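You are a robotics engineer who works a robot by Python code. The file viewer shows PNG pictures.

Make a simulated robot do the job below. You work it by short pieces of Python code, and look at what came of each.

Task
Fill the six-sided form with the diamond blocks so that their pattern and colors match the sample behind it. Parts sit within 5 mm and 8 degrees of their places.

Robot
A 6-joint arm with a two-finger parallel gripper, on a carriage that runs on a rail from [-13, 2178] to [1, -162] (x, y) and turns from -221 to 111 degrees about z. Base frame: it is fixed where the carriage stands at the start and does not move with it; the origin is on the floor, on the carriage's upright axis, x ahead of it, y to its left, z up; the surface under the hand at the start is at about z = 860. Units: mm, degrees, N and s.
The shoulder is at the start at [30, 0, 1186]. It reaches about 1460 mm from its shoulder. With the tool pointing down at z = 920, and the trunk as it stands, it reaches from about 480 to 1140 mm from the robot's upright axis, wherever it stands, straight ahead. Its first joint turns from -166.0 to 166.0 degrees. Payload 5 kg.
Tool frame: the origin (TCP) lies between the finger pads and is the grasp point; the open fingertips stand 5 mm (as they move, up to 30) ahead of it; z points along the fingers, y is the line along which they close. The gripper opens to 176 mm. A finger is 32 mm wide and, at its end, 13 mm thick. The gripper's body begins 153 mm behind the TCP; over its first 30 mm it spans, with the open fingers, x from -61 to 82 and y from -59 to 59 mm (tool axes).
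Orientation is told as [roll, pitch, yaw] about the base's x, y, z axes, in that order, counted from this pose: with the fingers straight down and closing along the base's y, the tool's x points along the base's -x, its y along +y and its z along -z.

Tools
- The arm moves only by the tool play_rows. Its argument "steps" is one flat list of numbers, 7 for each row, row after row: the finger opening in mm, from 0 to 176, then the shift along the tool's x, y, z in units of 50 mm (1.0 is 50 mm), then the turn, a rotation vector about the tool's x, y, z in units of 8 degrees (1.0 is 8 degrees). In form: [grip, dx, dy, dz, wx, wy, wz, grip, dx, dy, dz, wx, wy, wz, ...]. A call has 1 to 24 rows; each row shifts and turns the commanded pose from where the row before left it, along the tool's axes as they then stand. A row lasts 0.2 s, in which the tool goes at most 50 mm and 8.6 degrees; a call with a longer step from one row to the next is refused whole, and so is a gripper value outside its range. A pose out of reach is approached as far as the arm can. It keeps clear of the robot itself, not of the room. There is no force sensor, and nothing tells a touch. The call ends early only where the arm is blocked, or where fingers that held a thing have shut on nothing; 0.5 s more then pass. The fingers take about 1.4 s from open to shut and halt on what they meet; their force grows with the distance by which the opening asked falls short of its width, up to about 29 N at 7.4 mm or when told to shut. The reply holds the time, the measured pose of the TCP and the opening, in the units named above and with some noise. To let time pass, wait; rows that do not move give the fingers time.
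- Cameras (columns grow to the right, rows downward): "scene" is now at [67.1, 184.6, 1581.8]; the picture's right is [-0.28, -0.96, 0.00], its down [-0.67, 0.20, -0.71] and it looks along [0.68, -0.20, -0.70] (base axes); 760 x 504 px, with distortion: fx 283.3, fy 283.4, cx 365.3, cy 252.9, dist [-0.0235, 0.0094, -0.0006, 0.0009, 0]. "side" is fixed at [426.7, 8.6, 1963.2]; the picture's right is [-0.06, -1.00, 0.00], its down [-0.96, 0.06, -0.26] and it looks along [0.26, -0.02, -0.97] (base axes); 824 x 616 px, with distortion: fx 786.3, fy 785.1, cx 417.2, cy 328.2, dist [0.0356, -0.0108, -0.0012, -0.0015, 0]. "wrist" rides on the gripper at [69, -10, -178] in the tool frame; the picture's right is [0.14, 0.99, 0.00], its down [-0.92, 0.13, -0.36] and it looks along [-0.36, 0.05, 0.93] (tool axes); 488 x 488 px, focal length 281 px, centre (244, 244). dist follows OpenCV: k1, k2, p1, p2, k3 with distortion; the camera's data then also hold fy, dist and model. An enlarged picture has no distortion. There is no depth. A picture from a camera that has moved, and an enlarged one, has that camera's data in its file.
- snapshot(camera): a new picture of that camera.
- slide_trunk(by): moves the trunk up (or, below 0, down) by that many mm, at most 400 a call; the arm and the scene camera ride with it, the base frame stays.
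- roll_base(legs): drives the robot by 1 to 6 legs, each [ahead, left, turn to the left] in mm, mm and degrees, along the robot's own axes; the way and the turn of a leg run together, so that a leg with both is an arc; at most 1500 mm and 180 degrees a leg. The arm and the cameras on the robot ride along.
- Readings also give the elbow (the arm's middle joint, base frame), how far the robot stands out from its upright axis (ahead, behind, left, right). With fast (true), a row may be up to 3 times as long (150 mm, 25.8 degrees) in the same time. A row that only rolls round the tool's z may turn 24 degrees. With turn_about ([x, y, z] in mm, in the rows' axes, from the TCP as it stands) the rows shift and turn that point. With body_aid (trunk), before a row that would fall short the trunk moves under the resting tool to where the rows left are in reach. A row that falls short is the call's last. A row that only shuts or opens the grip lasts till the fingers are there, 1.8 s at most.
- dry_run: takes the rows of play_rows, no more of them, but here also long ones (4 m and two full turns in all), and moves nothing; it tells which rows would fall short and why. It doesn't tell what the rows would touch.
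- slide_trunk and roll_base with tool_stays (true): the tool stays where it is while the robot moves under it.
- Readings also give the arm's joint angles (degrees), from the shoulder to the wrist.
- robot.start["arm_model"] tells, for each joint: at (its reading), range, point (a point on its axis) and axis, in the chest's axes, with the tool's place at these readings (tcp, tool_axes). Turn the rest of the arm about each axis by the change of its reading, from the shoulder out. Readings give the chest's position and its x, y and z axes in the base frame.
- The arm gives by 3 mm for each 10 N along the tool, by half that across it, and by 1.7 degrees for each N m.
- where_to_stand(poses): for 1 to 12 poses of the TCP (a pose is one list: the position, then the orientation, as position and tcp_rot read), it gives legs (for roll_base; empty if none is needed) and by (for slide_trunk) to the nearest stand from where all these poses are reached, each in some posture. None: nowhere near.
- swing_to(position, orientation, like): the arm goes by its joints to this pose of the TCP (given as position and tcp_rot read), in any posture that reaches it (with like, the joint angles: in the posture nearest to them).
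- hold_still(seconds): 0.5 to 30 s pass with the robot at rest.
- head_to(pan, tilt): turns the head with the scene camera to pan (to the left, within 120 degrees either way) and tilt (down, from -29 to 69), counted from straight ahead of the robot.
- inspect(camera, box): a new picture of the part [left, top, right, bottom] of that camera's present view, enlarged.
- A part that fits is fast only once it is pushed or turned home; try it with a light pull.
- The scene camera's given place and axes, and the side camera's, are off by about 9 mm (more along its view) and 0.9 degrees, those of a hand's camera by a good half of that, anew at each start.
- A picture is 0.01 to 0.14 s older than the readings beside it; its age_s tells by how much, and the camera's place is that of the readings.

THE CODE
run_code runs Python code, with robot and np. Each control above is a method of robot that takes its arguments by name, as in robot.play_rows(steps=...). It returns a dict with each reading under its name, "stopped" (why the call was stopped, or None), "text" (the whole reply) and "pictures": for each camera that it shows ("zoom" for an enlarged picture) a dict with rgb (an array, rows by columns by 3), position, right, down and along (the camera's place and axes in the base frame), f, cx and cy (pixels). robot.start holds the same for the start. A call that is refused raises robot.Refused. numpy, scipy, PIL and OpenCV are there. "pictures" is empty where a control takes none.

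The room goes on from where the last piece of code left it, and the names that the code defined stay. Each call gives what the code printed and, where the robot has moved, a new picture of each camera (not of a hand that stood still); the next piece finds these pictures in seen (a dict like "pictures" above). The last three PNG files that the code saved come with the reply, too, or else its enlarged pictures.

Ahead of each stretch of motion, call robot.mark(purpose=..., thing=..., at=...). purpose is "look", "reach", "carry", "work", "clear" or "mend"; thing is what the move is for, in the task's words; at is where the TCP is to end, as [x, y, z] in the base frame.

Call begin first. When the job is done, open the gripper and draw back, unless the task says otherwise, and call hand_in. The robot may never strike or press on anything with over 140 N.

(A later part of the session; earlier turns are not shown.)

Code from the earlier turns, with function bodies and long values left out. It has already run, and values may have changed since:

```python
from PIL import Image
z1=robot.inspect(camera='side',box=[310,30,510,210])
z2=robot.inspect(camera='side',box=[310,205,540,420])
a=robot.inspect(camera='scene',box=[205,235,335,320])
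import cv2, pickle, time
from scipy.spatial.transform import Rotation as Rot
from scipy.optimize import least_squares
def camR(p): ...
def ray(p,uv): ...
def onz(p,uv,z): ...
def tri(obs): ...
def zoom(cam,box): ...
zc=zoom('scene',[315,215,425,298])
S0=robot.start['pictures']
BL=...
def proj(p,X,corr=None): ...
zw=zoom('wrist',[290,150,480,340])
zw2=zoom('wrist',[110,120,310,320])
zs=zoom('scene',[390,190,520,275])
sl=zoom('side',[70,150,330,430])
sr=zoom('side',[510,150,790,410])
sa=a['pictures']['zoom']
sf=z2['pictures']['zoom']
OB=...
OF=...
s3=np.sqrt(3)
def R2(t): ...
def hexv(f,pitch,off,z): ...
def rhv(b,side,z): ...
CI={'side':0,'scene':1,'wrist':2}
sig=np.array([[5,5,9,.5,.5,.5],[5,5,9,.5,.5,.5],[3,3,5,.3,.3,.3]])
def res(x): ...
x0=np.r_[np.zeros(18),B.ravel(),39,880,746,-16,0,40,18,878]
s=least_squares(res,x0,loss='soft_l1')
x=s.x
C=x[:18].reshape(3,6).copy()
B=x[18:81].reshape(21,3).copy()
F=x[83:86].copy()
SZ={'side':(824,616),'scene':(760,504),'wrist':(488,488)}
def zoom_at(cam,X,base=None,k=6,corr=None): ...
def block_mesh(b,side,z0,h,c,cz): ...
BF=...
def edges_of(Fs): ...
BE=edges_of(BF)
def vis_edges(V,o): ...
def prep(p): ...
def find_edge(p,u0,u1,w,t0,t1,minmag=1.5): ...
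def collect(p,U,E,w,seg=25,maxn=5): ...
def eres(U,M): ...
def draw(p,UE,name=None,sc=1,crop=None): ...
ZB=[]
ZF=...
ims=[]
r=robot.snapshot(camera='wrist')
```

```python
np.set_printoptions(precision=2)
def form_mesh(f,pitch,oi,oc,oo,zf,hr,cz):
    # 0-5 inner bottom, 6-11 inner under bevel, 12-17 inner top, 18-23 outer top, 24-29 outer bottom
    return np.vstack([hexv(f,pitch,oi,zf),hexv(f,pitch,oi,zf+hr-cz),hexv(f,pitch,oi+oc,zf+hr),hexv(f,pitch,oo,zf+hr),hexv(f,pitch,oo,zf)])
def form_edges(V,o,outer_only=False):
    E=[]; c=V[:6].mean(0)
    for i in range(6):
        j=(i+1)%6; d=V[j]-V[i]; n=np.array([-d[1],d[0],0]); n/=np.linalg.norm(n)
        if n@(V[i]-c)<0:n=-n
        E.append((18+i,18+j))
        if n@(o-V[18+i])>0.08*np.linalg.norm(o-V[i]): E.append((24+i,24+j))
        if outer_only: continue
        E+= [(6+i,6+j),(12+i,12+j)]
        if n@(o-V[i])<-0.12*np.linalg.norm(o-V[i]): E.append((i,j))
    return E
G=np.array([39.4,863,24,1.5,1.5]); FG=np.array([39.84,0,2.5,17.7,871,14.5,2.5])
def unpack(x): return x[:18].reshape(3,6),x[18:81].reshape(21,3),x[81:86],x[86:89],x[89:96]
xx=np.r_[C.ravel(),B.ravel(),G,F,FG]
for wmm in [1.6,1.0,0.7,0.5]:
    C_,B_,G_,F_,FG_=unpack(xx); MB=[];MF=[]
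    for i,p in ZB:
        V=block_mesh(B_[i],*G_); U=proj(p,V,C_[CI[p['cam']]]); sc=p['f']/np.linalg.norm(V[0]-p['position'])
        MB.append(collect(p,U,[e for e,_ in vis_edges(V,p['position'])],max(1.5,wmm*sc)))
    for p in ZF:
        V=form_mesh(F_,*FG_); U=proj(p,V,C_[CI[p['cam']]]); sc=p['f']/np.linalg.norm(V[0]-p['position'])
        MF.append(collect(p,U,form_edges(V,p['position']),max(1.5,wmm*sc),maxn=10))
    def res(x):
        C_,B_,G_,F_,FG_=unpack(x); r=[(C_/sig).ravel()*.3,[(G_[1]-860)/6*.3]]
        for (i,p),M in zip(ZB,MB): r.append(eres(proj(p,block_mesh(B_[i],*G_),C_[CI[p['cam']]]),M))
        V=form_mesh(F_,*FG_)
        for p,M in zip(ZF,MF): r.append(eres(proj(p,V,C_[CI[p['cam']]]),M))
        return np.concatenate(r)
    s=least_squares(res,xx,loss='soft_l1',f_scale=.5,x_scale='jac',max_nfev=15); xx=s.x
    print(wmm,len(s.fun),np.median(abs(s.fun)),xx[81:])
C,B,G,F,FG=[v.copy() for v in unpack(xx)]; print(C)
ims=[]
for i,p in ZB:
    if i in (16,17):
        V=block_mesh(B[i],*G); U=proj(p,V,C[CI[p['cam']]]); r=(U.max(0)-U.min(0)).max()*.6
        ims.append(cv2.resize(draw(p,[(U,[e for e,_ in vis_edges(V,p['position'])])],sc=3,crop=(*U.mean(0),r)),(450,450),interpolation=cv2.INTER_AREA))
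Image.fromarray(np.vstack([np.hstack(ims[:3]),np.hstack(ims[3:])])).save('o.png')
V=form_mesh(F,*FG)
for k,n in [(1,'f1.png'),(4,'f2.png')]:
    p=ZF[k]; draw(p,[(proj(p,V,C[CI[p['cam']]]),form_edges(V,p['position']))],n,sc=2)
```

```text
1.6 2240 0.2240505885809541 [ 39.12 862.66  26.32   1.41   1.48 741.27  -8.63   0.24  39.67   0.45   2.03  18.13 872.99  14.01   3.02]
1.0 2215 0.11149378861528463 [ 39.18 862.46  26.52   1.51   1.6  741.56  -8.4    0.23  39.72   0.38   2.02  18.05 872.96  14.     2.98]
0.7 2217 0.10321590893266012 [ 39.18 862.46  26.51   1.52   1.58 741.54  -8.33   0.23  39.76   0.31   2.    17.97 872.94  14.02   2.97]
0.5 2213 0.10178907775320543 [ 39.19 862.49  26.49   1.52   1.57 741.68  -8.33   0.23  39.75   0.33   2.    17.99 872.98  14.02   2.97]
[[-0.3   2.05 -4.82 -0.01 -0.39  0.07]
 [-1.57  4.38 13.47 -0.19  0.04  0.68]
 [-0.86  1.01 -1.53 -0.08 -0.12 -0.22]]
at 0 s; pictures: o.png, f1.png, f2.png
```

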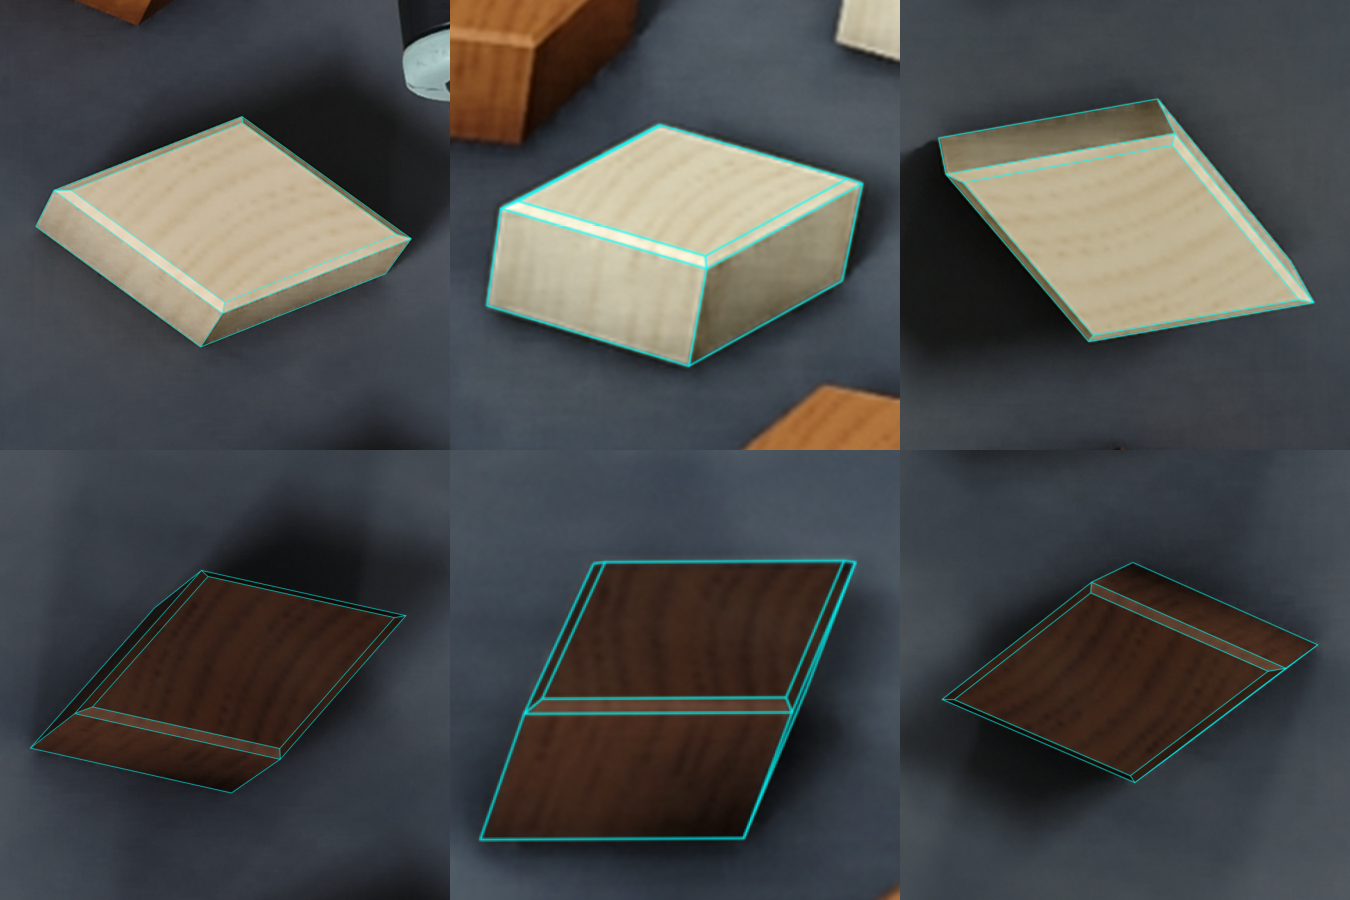

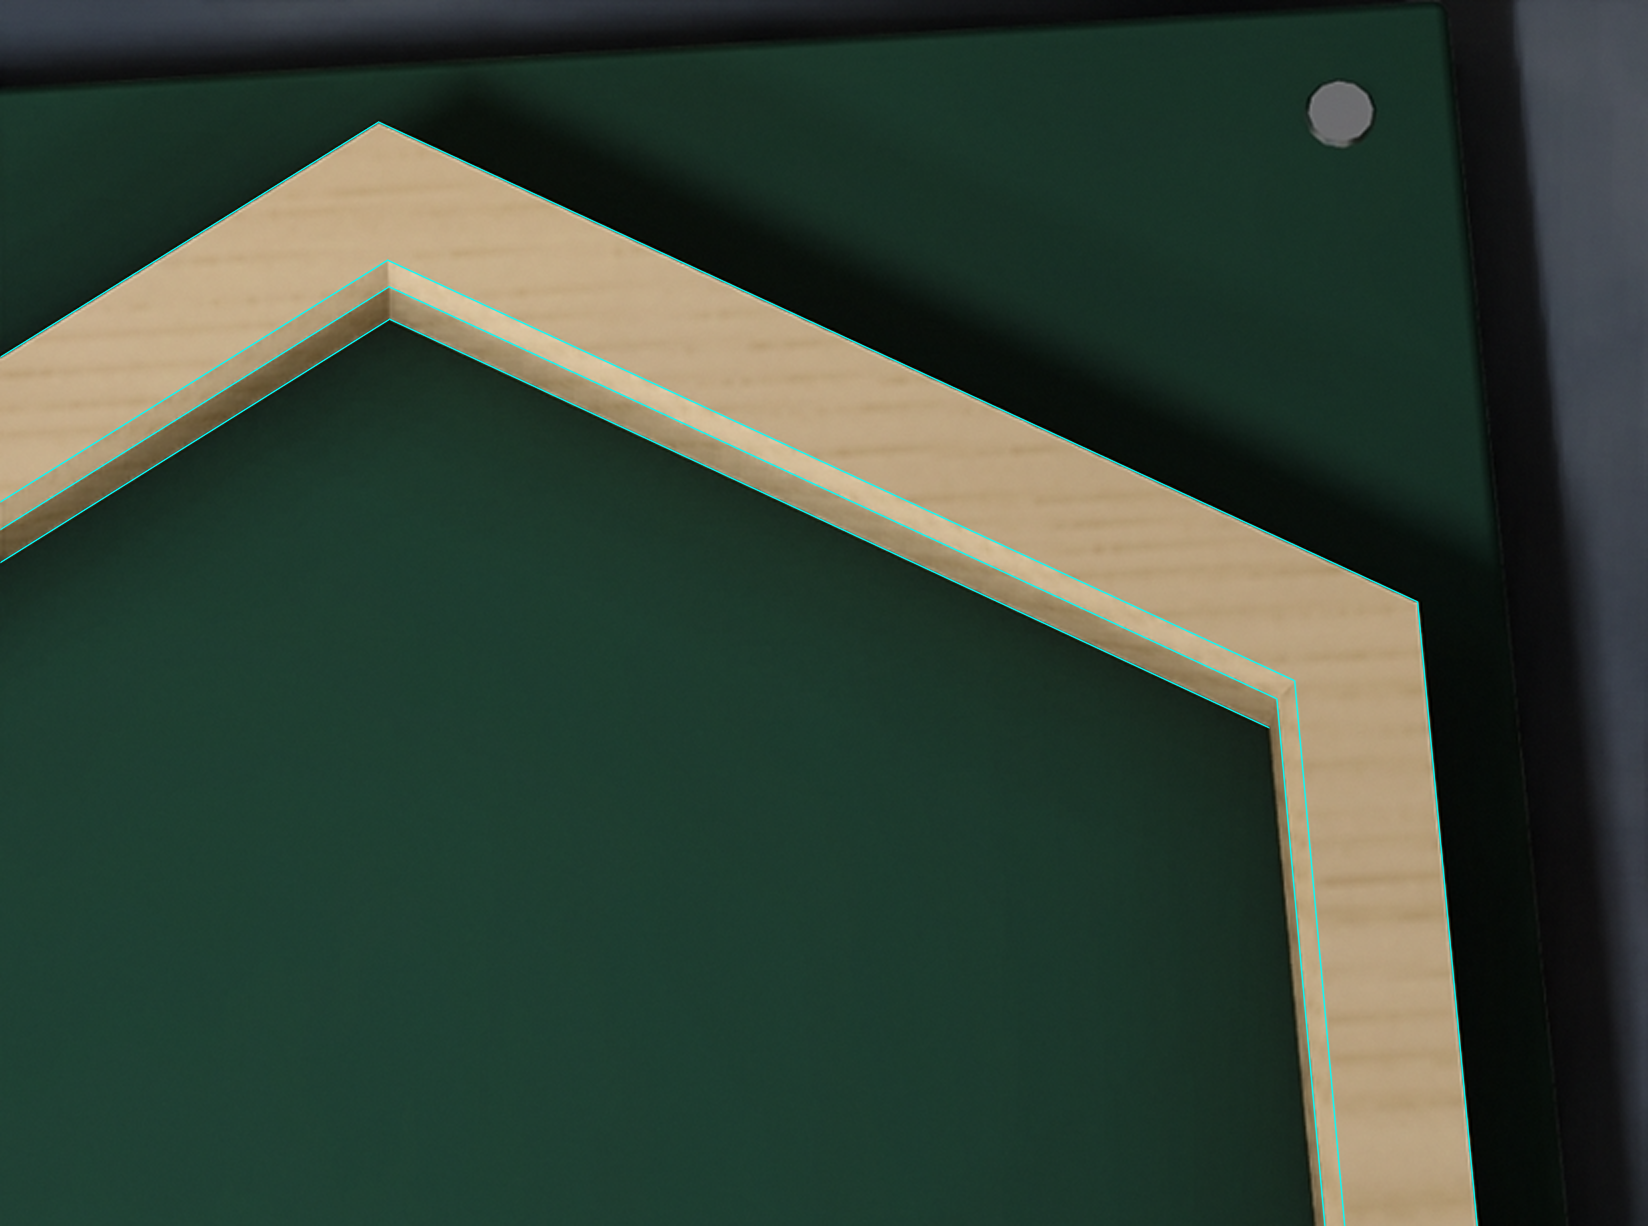

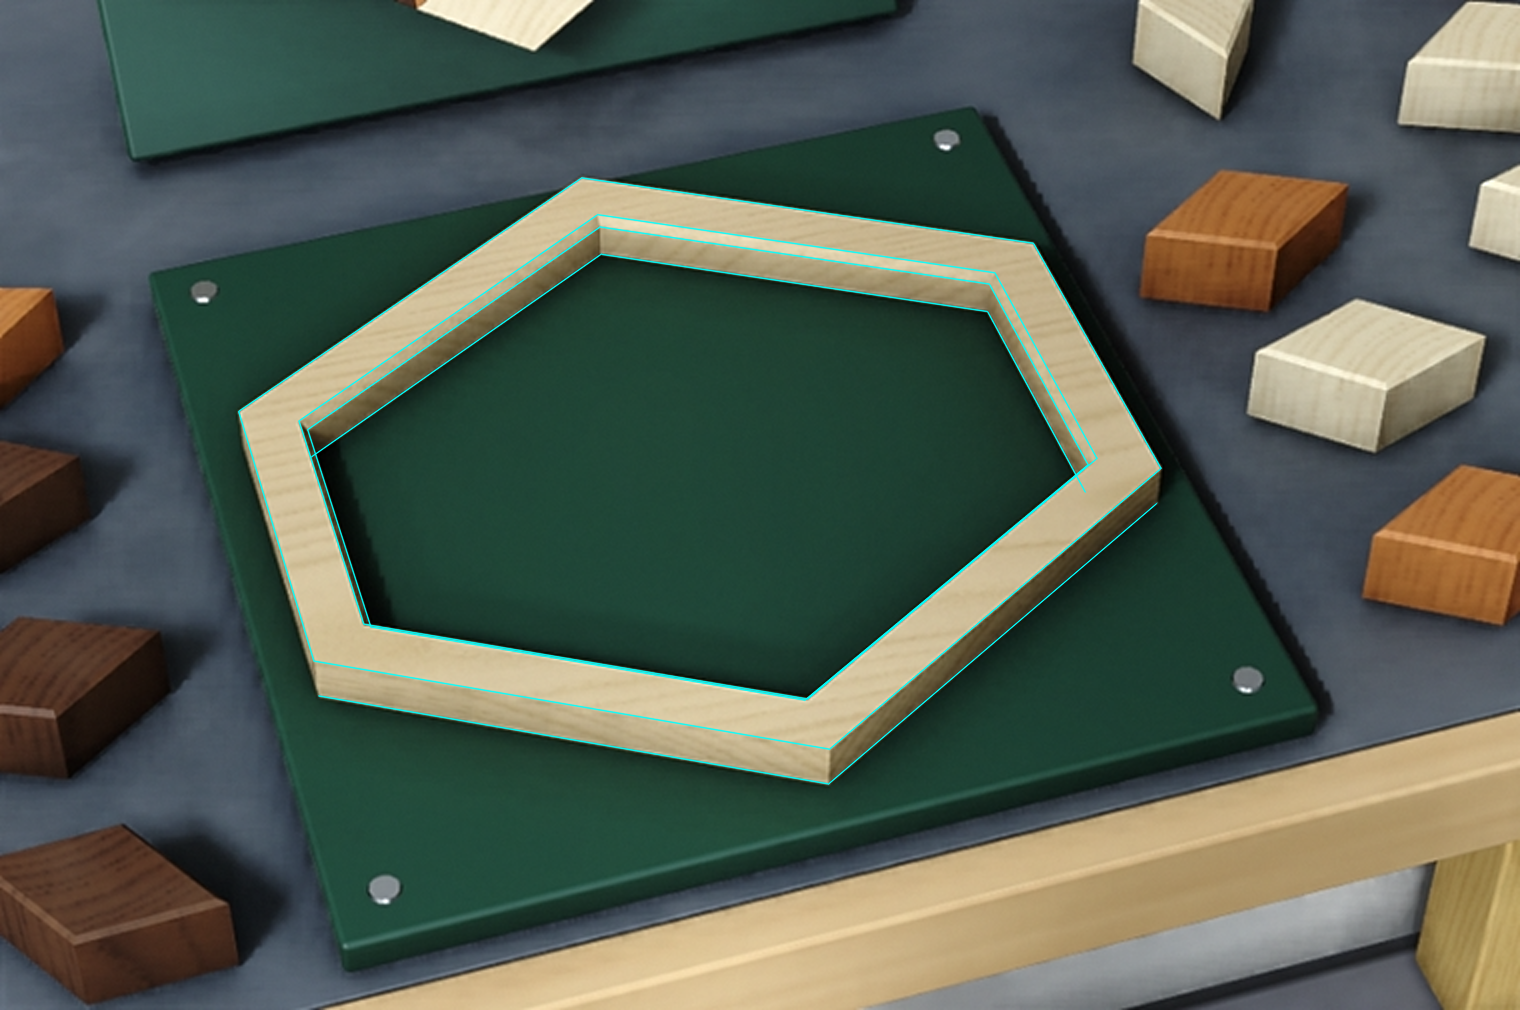

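```python
CELL=[('O',.5,.75),('D',1.5,.75),('O',2.5,.75),('O',3.5,1.25),('D',4.5,1.25),('D',5.5,.75),
      ('D',.5,-.75),('D',1.5,-1.25),('O',2.5,-1.25),('O',3.5,-.75),('D',4.5,-.75),('O',5.5,-.75),
      ('L',3,2),('L',2,1.5),('L',1,0),('L',2,-.5),('L',3,0),('L',4,.5),('L',5,0),('L',4,-1.5),('L',3,-2)]
ANG={'O':-30,'D':30,'L':90}
def cell_pose(k):
    col,c_,h=CELL[k]; return np.r_[R2(F[2])@(np.array([h,(3-c_)*s3/2])*FG[0])+F[:2],ANG[col]+F[2]]
T=np.array([cell_pose(k) for k in range(21)])
# check against the sample by a homography
p=z1['pictures']['zoom']
Hs,_=cv2.findHomography(hexv(F,FG[0],0,0)[:,:2],np.array([(406,127),(672,252),(667,426),(426,559),(172,455),(151,284)],float))
im=p['rgb'].copy()
for k in range(21):
    U=cv2.perspectiveTransform(rhv(T[k],36,0)[None,:,:2],Hs)[0]
    cv2.polylines(im,[U.round().astype(np.int32)],True,(0,200,255),1,cv2.LINE_AA); cv2.putText(im,CELL[k][0]+str(k),tuple((U.mean(0)-[18,-5]).astype(int).tolist()),0,.6,(0,120,255),2)
Image.fromarray(im).save('s.png')
def pdist(A,Bq):
    best=-1e9
    for P_,Q_ in ((A,Bq),(Bq,A)):
        c_=P_.mean(0)
        for i in range(len(P_)):
            d=P_[(i+1)%len(P_)]-P_[i]; n=np.array([d[1],-d[0]])/np.linalg.norm(d)
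            if n@(P_[i]-c_)<0:n=-n
            best=max(best,((Q_-P_[i])@n).min())
    return best
def fingers(xy,yaw,w0,w1,th=15):
    return [np.array([(-16,s*w0/2),(16,s*w0/2),(16,s*(w1/2+th)),(-16,s*(w1/2+th))])@R2(yaw).T+xy for s in (1,-1)]
def w180(a): return (a+90)%180-90
OPT={}
for k in range(21):
    OPT[k]=[]
    for ch in (30,-30):
        yaw=w180(T[k,2]+ch)
        for off in (0,8,-8):
            fs=fingers(T[k,:2]+R2(yaw)@[off,0],yaw,34,40); m=0
            for j in range(21):
                if j!=k and min(pdist(f,rhv(T[j],39.1,0)[:,:2]) for f in fs)<-.3: m|=1<<j
            OPT[k].append((ch,off,m))
lev={0:None}; levs=[lev]
while True:
    nx={}
    for S in lev:
        for k in range(21):
            if not S>>k&1 and any(not(S&m) for _,_,m in OPT[k]): nx.setdefault(S|1<<k,k)
    if not nx:break
    lev=nx; levs.append(lev)
print([len(l) for l in levs])
for S in list(lev)[:12]: print([k for k in range(21) if not S>>k&1])
for k in range(12): print(k,[(ch,off,[j for j in range(21) if m>>j&1]) for ch,off,m in OPT[k] if abs(w180(T[k,2]+ch))>10])
for i in range(21):
    print(i,BL[i][0],B[i],[(ch,round(w180(B[i,2]+ch)),round(min(pdist(f,rhv(B[j],39.1,0)[:,:2]) for j in range(21) if j!=i for f in fingers(B[i,:2],B[i,2]+ch,34,46)),1)) for ch in (30,-30)])
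for u1,u2 in [((305,25),(305,157)),((505,13),(372,149)),((328,196),(317,228)),((498,186),(381,217)),((408,67),(344,167)),((414,193),(351,220))]:
    print(tri([(S0['side'],u1),(S0['scene'],u2)]))
```

```text
[1, 21, 210, 1324, 5867, 19261, 48046, 91757, 133201, 143723, 110669, 57034, 17889, 2970, 197, 3]
[1, 2, 4, 9, 10, 15]
[1, 2, 4, 7, 9, 10]
[1, 2, 7, 9, 10, 17]
0 [(-30, 0, [1, 14]), (-30, 8, [1, 14]), (-30, -8, [6, 14])]
1 [(30, 0, [0, 2, 13, 14]), (30, 8, [0, 13, 14]), (30, -8, [2, 13, 14, 15])]
2 [(-30, 0, [1, 13, 16, 17]), (-30, 8, [12, 13, 16, 17]), (-30, -8, [1, 13, 15, 16])]
3 [(-30, 0, [4, 12, 13, 17]), (-30, 8, [4, 12, 17]), (-30, -8, [12, 13, 16, 17])]
4 [(30, 0, [3, 17]), (30, 8, [3, 17]), (30, -8, [17, 18])]
5 [(30, 0, [17, 18]), (30, 8, [17, 18]), (30, -8, [11, 18])]
6 [(30, 0, [14, 15]), (30, 8, [0, 14]), (30, -8, [14, 15])]
7 [(30, 0, [8, 15]), (30, 8, [14, 15]), (30, -8, [8, 15])]
8 [(-30, 0, [7, 15, 19, 20]), (-30, 8, [15, 16, 19, 20]), (-30, -8, [7, 15, 20])]
9 [(-30, 0, [10, 15, 16, 19]), (-30, 8, [10, 16, 17, 19]), (-30, -8, [15, 16, 19, 20])]
10 [(30, 0, [9, 11, 18, 19]), (30, 8, [9, 17, 18, 19]), (30, -8, [11, 18, 19])]
11 [(-30, 0, [10, 18]), (-30, 8, [5, 18]), (-30, -8, [10, 18])]
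0 L [948.37 212.57 118.42] [(30, -32, np.float64(43.6)), (-30, 88, np.float64(39.2))]
1 O [878.24 413.47 112.54] [(30, -37, np.float64(65.8)), (-30, 83, np.float64(83.2))]
2 D [845.8  289.89 118.12] [(30, -32, np.float64(20.5)), (-30, 88, np.float64(48.2))]
3 O [851.46 188.9  102.37] [(30, -48, np.float64(14.0)), (-30, 72, np.float64(5.4))]
4 D [787.67 193.65  87.65] [(30, -62, np.float64(7.2)), (-30, 58, np.float64(4.5))]
5 L [720.26 295.16  89.61] [(30, -60, np.float64(41.4)), (-30, 60, np.float64(37.7))]
6 D [706.89 415.5   84.29] [(30, -66, np.float64(14.6)), (-30, 54, np.float64(10.0))]
7 D [710.64 183.67  95.56] [(30, -54, np.float64(16.1)), (-30, 66, np.float64(19.9))]
8 L [637.63 429.01  88.16] [(30, -62, np.float64(16.1)), (-30, 58, np.float64(10.4))]
9 L [636.08 340.    98.67] [(30, -51, np.float64(26.8)), (-30, 69, np.float64(35.6))]
10 D [632.7  179.51  61.29] [(30, -89, np.float64(20.5)), (-30, 31, np.float64(35.2))]
11 L [ 890.3  -223.05   -6.29] [(30, 24, np.float64(48.2)), (-30, -36, np.float64(33.6))]
12 O [ 918.21 -342.99   70.25] [(30, -80, np.float64(27.2)), (-30, 40, np.float64(26.5))]
13 L [ 841.58 -307.08   96.25] [(30, -54, np.float64(16.2)), (-30, 66, np.float64(10.9))]
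14 O [ 786.87 -196.74   92.95] [(30, -57, np.float64(7.9)), (-30, 63, np.float64(10.7))]
15 L [ 769.76 -302.32   78.01] [(30, -72, np.float64(11.7)), (-30, 48, np.float64(14.8))]
16 L [ 721.11 -207.1    78.5 ] [(30, -71, np.float64(8.8)), (-30, 49, np.float64(18.3))]
17 D [ 709.37 -443.22  103.23] [(30, -47, np.float64(14.8)), (-30, 73, np.float64(11.9))]
18 O [ 648.65 -209.31   87.12] [(30, -63, np.float64(12.5)), (-30, 57, np.float64(16.3))]
19 L [ 633.08 -307.01  125.27] [(30, -25, np.float64(25.8)), (-30, -85, np.float64(46.3))]
20 O [ 637.67 -447.83   80.74] [(30, -69, np.float64(11.3)), (-30, 51, np.float64(17.6))]
[1055.93  117.37 1111.13]
[1061.67 -135.44 1106.65]
[932.78 119.97 878.26]
[ 935.11 -138.96  874.98]
[1012.38  -11.48 1075.49]
[920.41 -10.86 898.41]
at 0 s; pictures: s.png
```

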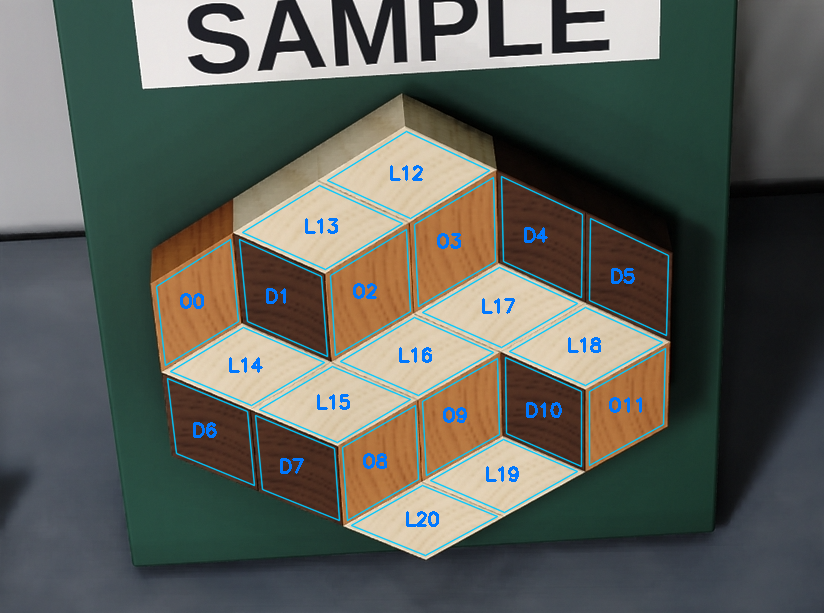

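```python
lv={0:(0,[])}
for n in range(1,16):
    nx={}
    for S,(c_,seq) in lv.items():
        for k in range(21):
            if S>>k&1: continue
            o=[(abs(off)>0,ch,off) for ch,off,m in OPT[k] if not S&m]
            if not o: continue
            o=min(o); S2=S|1<<k; cc=c_+o[0]+1e-4*(-CELL[k][2])*(16-n)
            if S2 not in nx or nx[S2][0]>cc: nx[S2]=(cc,seq+[(k,o[1],o[2])])
    lv=nx
    if n>=12:
        for S,(c_,seq) in sorted(lv.items(),key=lambda t:t[1][0])[:3]: print(n,round(c_,3),[k for k in range(21) if not S>>k&1],seq)
```

```text
12 0.994 [1, 2, 3, 7, 8, 9, 10, 14, 18] [(12, -30, 0), (13, 30, 0), (4, -30, 0), (0, -30, 0), (5, 30, 0), (17, 30, -8), (16, 30, 0), (6, -30, 0), (15, 30, 0), (11, -30, 0), (19, -30, 0), (20, 30, 0)]
12 0.994 [1, 2, 3, 8, 9, 10, 14, 15, 18] [(12, -30, 0), (13, 30, 0), (4, -30, 0), (0, -30, 0), (5, 30, 0), (17, 30, -8), (16, 30, 0), (6, -30, 0), (11, -30, 0), (7, 30, 0), (19, -30, 0), (20, 30, 0)]
12 0.996 [1, 2, 3, 8, 9, 10, 14, 17, 18] [(12, -30, 0), (13, 30, 0), (4, -30, 0), (0, -30, 0), (5, 30, 0), (16, -30, 0), (6, -30, 0), (11, -30, 0), (7, 30, 0), (15, 30, 8), (19, -30, 0), (20, 30, 0)]
13 1.994 [1, 2, 3, 8, 9, 10, 14, 18] [(12, -30, 0), (13, 30, 0), (4, -30, 0), (0, -30, 0), (5, 30, 0), (17, 30, -8), (16, 30, 0), (6, -30, 0), (11, -30, 0), (7, 30, 0), (15, 30, 8), (19, -30, 0), (20, 30, 0)]
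13 2.993 [2, 3, 8, 9, 10, 14, 15, 18] [(12, -30, 0), (13, 30, 0), (4, -30, 0), (1, -30, -8), (0, -30, -8), (5, 30, 0), (17, 30, -8), (16, 30, 0), (6, -30, 0), (11, -30, 0), (7, 30, 0), (19, -30, 0), (20, 30, 0)]
13 2.994 [1, 2, 3, 7, 8, 9, 10, 18] [(12, -30, 0), (13, 30, 0), (4, -30, 0), (0, -30, 0), (5, 30, 0), (17, 30, -8), (14, -30, -8), (6, -30, -8), (15, -30, 0), (16, 30, 0), (11, -30, 0), (19, -30, 0), (20, 30, 0)]
14 4.993 [2, 3, 9, 10, 14, 15, 18] [(12, -30, 0), (13, 30, 0), (4, -30, 0), (1, -30, -8), (0, -30, -8), (5, 30, 0), (17, 30, -8), (16, 30, 0), (6, -30, 0), (11, -30, 0), (8, -30, 0), (7, 30, 8), (20, -30, -8), (19, 30, 0)]
14 4.994 [1, 2, 3, 7, 9, 10, 18] [(12, -30, 0), (13, 30, 0), (4, -30, 0), (0, -30, 0), (5, 30, 0), (17, 30, -8), (14, -30, -8), (6, -30, -8), (15, -30, 0), (16, 30, 0), (11, -30, 0), (8, 30, -8), (20, -30, -8), (19, 30, 0)]
14 4.994 [1, 2, 8, 9, 14, 17, 18] [(12, -30, 0), (16, -30, 0), (3, 30, -8), (13, 30, 0), (4, 30, -8), (0, -30, 0), (5, 30, 0), (11, -30, 0), (10, 30, 8), (6, -30, 0), (7, 30, 0), (15, 30, 8), (19, 30, -8), (20, 30, 0)]
15 7.997 [1, 2, 4, 7, 9, 10] [(0, -30, 0), (5, -30, 0), (18, 30, -8), (17, -30, 0), (14, -30, -8), (6, -30, -8), (15, -30, 0), (16, 30, 0), (3, 30, 8), (12, -30, 8), (13, 30, 0), (11, 30, -8), (8, 30, -8), (20, -30, -8), (19, 30, 0)]
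15 8.993 [1, 2, 7, 9, 10, 17] [(5, -30, 0), (18, 30, -8), (4, 30, 0), (3, -30, -8), (12, -30, 8), (13, 30, 0), (0, -30, 0), (14, -30, -8), (6, -30, -8), (15, -30, 0), (16, 30, -8), (11, 30, -8), (8, 30, -8), (20, -30, -8), (19, 30, 0)]
15 8.999 [1, 2, 4, 9, 10, 15] [(0, -30, 0), (5, -30, 0), (18, 30, -8), (17, -30, 0), (14, -30, -8), (6, -30, -8), (7, 30, 0), (8, -30, 8), (16, 30, 8), (3, 30, 8), (12, -30, 8), (13, 30, 0), (11, 30, -8), (20, -30, -8), (19, 30, 0)]
at 0 s; pictures: none, as the robot has not moved
```

```python
R0=np.diag([-1.,1,-1])
def Rtool(rpy): return Rot.from_euler('xyz',rpy,degrees=True).as_matrix()@R0
cmd={'p':np.array([659.8,-277.8,1200.]),'R':Rtool([0,0,0]),'g':176.}
LOG=[]
def play(poses,grips):
    global last
    rows=[]; p,R=cmd['p'],cmd['R']
    for (q,Q),g in zip(poses,grips):
        rows.append(np.r_[g,R.T@(q-p)/50,np.degrees(Rot.from_matrix(R.T@Q).as_rotvec())/8]); p,R=q,Q
    rows=np.array(rows)
    assert np.linalg.norm(rows[:,1:4],axis=1).max()<1 and np.linalg.norm(rows[:,4:],axis=1).max()<8.6/8
    for k in range(0,len(rows),24):
        last=robot.play_rows(steps=[round(float(v),5) for v in rows[k:k+24].ravel()])
        e=min(k+24,len(rows))-1; cmd.update(p=np.array(poses[e][0],float),R=poses[e][1],g=float(grips[e]))
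        if last['stopped']: print(last['text']); raise RuntimeError('stopped')
    LOG.append((cmd['p'].copy(),cmd['R'].copy(),np.array(last['position']),np.array(last['tcp_rot']),last['grip_width'],np.array(last['chest position'])))
    return last
def show():
    print('t',last['time'],'cmd',cmd['p'],Rot.from_matrix(cmd['R']@R0).as_euler('xyz',degrees=True),'read',np.array(last['position']),np.array(last['tcp_rot']),'w',last['grip_width'],'chest',np.array(last['chest position']))
def bez(P,n=60):
    t=np.linspace(0,1,n)[:,None]; P=[np.array(p,float)[None] for p in P]
    while len(P)>1: P=[(1-t)*a+t*b for a,b in zip(P,P[1:])]
    return P[0]
def timed(path,u,Ra,Rb,vmax=46,acc=16,v0=3,v1=2,wmax=8.2):
    ds=np.linalg.norm(np.diff(path,axis=0),axis=1); keep=np.r_[True,ds>1e-6]; path=path[keep];u=u[keep]
    ds=np.linalg.norm(np.diff(path,axis=0),axis=1); rv=Rot.from_matrix(Ra.T@Rb).as_rotvec(); da=np.diff(u)*np.degrees(np.linalg.norm(rv))
    vm=np.minimum(vmax,wmax*ds/np.maximum(da,1e-9)); v=np.minimum(np.r_[vm,v1],np.r_[v0,vm])
    for i in range(len(ds)): v[i+1]=min(v[i+1],np.sqrt(v[i]**2+2*acc*ds[i]))
    for i in range(len(ds))[::-1]: v[i]=min(v[i],np.sqrt(v[i+1]**2+2*acc*.6*ds[i]))
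    t=np.r_[0,np.cumsum(2*ds/(v[1:]+v[:-1]))]; n=int(np.ceil(t[-1])); tt=np.linspace(0,t[-1],n+1)[1:]
    return [(np.array([np.interp(s,t,path[:,k]) for k in range(3)]),Ra@Rot.from_rotvec(rv*np.interp(s,t,u)).as_matrix()) for s in tt]
def arc(q,Q,z_up=None,z_dn=None,rise=22,p=None,R=None,**kw):
    # straight up to z_up, a flowing arc across, straight down from z_dn
    p=cmd['p'] if p is None else p; R=cmd['R'] if R is None else R; q=np.array(q,float)
    A=np.r_[p[:2],max(p[2],z_up or p[2])]; D=np.r_[q[:2],max(q[2],z_dn or q[2])]; zt=max(A[2],D[2])+rise*4/3
    mid=bez([A,np.r_[A[:2],zt],np.r_[D[:2],zt],D],200) if rise>0 else bez([A,np.r_[D[:2],(A[2]+D[2])/2],D],200)
    sm=np.r_[0,np.cumsum(np.linalg.norm(np.diff(mid,axis=0),axis=1))]; sm/=sm[-1]
    return timed(np.vstack([bez([p,A],20),mid,bez([D,q],20)]),np.r_[np.zeros(20),sm,np.ones(20)],R,Q,**kw)
def line(q,Q=None,**kw):
    return timed(bez([cmd['p'],q]),np.linspace(0,1,60),cmd['R'],cmd['R'] if Q is None else Q,**kw)
def mark(pu,th,at): robot.mark(purpose=pu,thing=th,at=[round(float(v),1) for v in at])
NAME={'L':'light diamond block','O':'orange diamond block','D':'dark diamond block'}
q=np.r_[B[19,:2],940]
mark('reach',NAME['L'],np.r_[q[:2],910])
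ps=arc(q,Rtool([0,0,w180(B[19,2]+30)]),rise=0); print(len(ps))
play(ps,[46]*len(ps)); show(); print(last['text'])
```

```text
10
t 2.5 cmd [ 633.08 -307.01  940.  ] [  0.     0.   -24.73] read [ 633.4 -305.4  938.9] [ -0.1   0.1 -24.8] w 46.1 chest [   0.1    0.7 1186.8]
time: 2.5
position: [633.4, -305.4, 938.9]
tcp_rot: [-0.1, 0.1, -24.8]
grip_width: 46.1
joint angles: [26.9, 37.4, 0.0, 116.6, -0.1, 26.1, -1.9]
elbow: [410.2, -193.5, 1674.8]
joints allow a turn about the tool's z of: [170.0, -170.0]
trunk travel left (down, up): [-153.0, 197.0]
robot x, y, heading: [-0.3, -0.2, 0.0]
stands out: [704.0, 247.0, 2409.0, 393.0]
chest position: [0.1, 0.7, 1186.8]
chest axes: [[1.0, 0.0, 0.0002], [0.0, 1.0, 0.0], [-0.0002, 0.0, 1.0]]
head pan, tilt: [-16.2, 44.6]
at 3 s; pictures: scene, wrist, side
```

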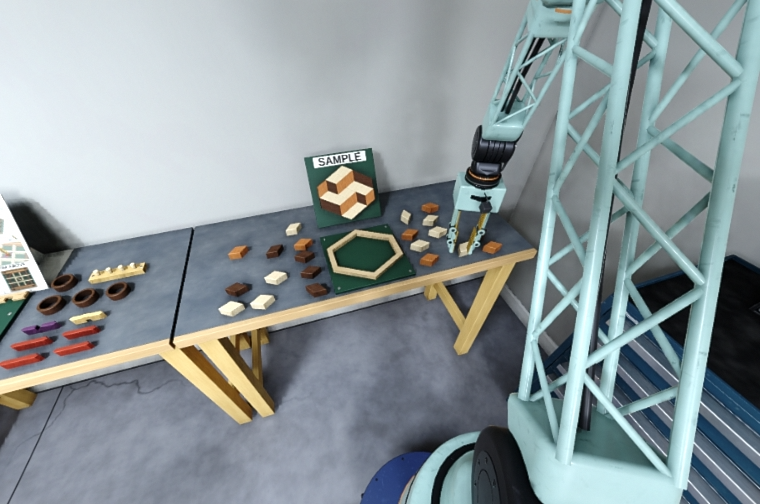

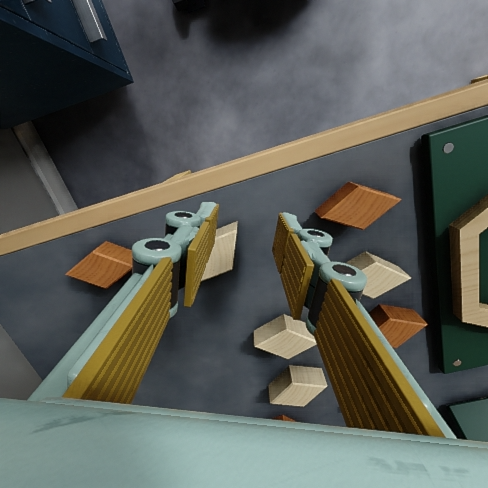

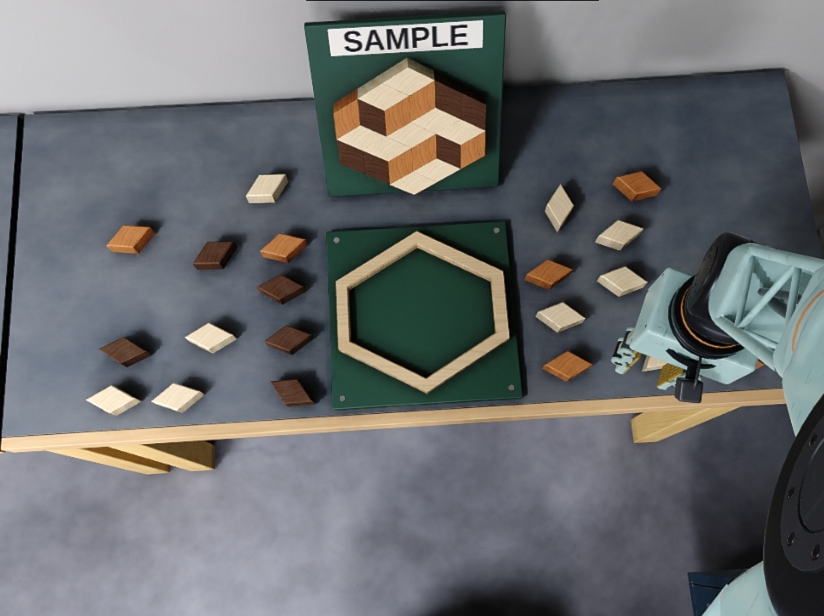

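```python
ims=[]
for cam in ['wrist','scene','side']:
    p=seen[cam]; print(cam,{k:v for k,v in p.items() if k!='rgb'})
    if cam!='wrist': p=zoom_at(cam,np.r_[B[19,:2],900],base=p,k=5)
    UE=[]
    for i in range(11,21):
        V=block_mesh(B[i],*G); UE.append((proj(p,V,C[CI[cam]]),[e for e,_ in vis_edges(V,p['position'])]))
    Rt=Rtool(last['tcp_rot']); V=np.array([(-16,23,30),(16,23,30),(16,23,-20),(-16,23,-20),(-16,-23,30),(16,-23,30),(16,-23,-20),(-16,-23,-20)])@Rt.T+last['position']
    UE.append((proj(p,V,C[CI[cam]]),[(0,1),(1,2),(2,3),(3,0),(4,5),(5,6),(6,7),(7,4)]))
    draw(p,UE,cam+'.png',sc=2 if cam=='wrist' else 1)
```

```text
wrist {'position': array([ 566. , -285.2, 1115.4]), 'right': array([ 0.29,  0.96, -0.  ]), 'down': array([ 0.89, -0.27,  0.36]), 'along': array([ 0.35, -0.11, -0.93]), 'f': 280.8, 'cx': 244.0, 'cy': 244.0, 'age_s': 0.104}
scene {'position': array([  67. ,  184.7, 1581.8]), 'right': array([-0.28, -0.96,  0.  ]), 'down': array([-0.67,  0.2 , -0.71]), 'along': array([ 0.68, -0.2 , -0.7 ]), 'f': 283.3, 'cx': 365.3, 'cy': 252.9, 'fy': 283.4, 'dist': array([-0.02,  0.01, -0.  ,  0.  ,  0.  ]), 'model': 'radial', 'age_s': 0.081}
side {'position': array([ 426.7,    8.6, 1963.2]), 'right': array([-0.06, -1.  ,  0.  ]), 'down': array([-0.96,  0.06, -0.26]), 'along': array([ 0.26, -0.02, -0.97]), 'f': 786.3, 'cx': 417.2, 'cy': 328.2, 'fy': 785.1, 'dist': array([ 0.04, -0.01, -0.  , -0.  ,  0.  ]), 'model': 'radial', 'age_s': 0.097}
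at 3 s; pictures: wrist.png, scene.png, side.png
```

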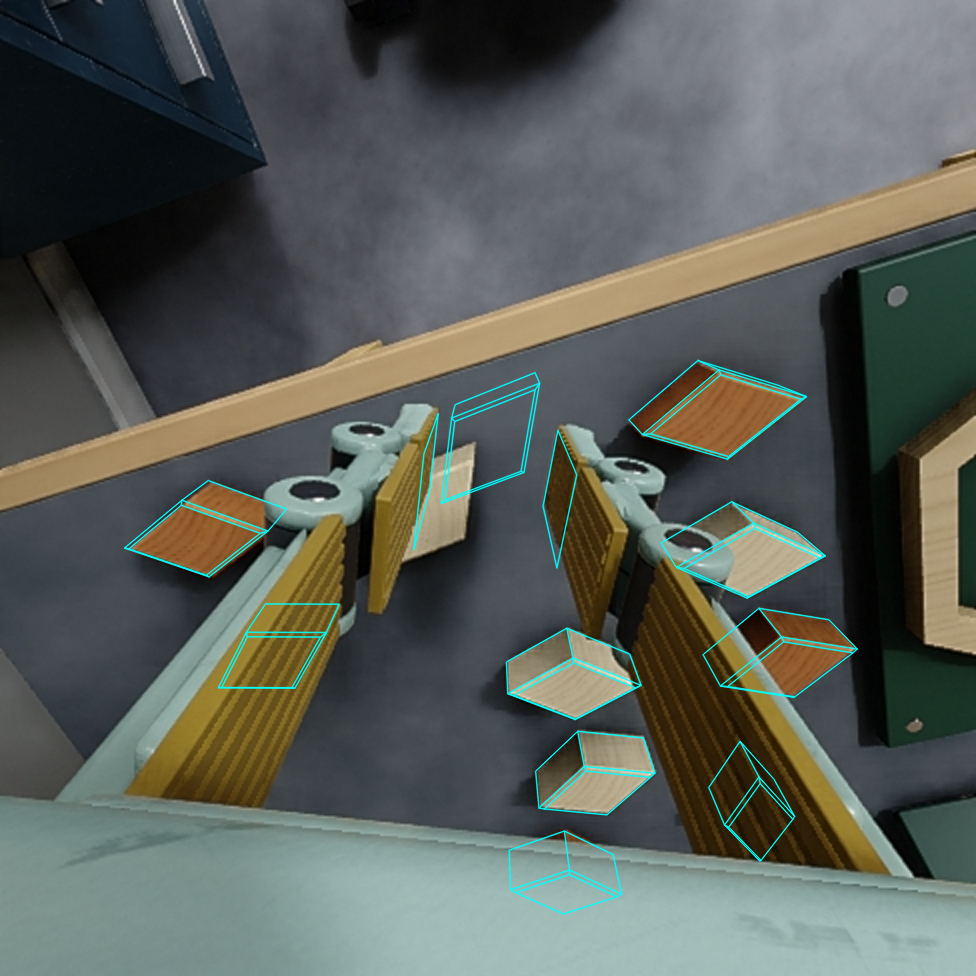

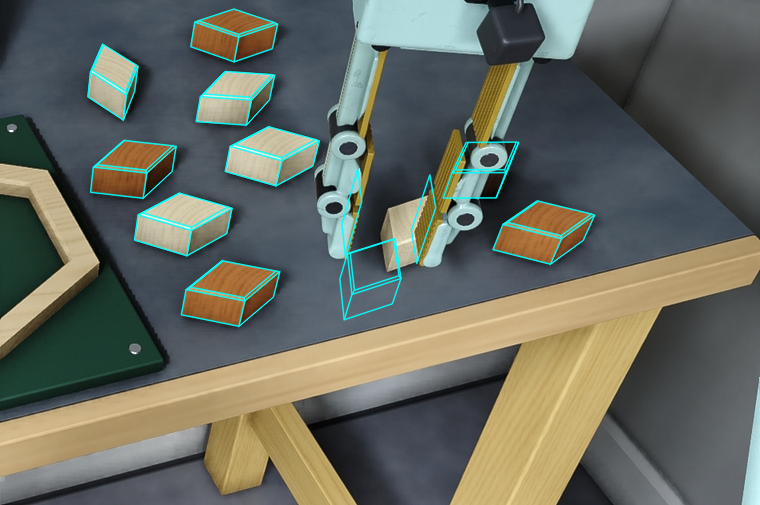

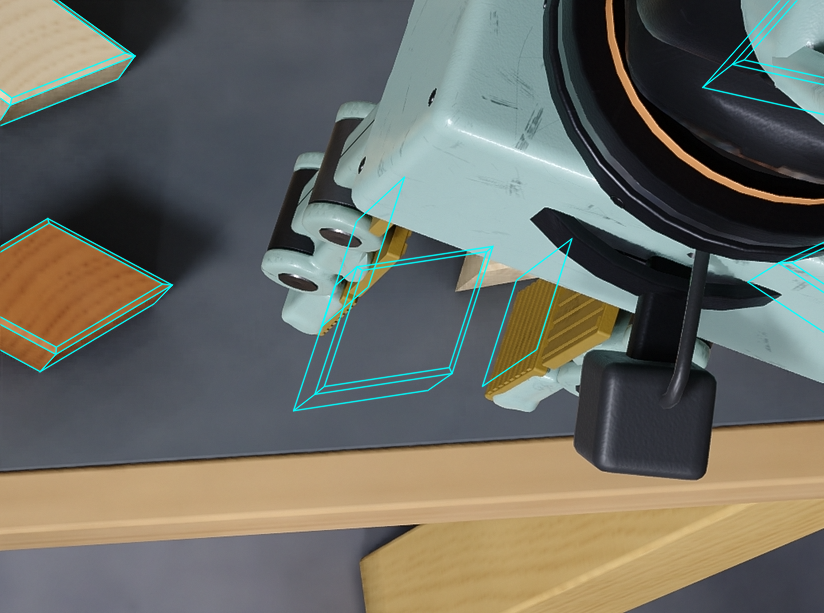

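```python
Rt=Rtool(last['tcp_rot']); tip=np.array(last['position'])+Rt@[0,0,25]
w1=zoom_at('wrist',tip+Rt@[0,0,-25],base=seen['wrist'],k=3); s1=zoom_at('scene',tip,base=seen['scene'],k=6)
Image.fromarray(cv2.resize(w1['rgb'],None,fx=2.5,fy=2.5,interpolation=cv2.INTER_CUBIC)).save('w.png')
Image.fromarray(cv2.resize(s1['rgb'][60:340,250:550],None,fx=4,fy=4,interpolation=cv2.INTER_CUBIC)).save('s.png')
d1=zoom_at('side',tip,base=seen['side'],k=6)
Image.fromarray(cv2.resize(d1['rgb'][130:450,200:650],None,fx=3,fy=3,interpolation=cv2.INTER_CUBIC)).save('d.png')
```

```text
at 3 s; pictures: w.png, s.png, d.png
```

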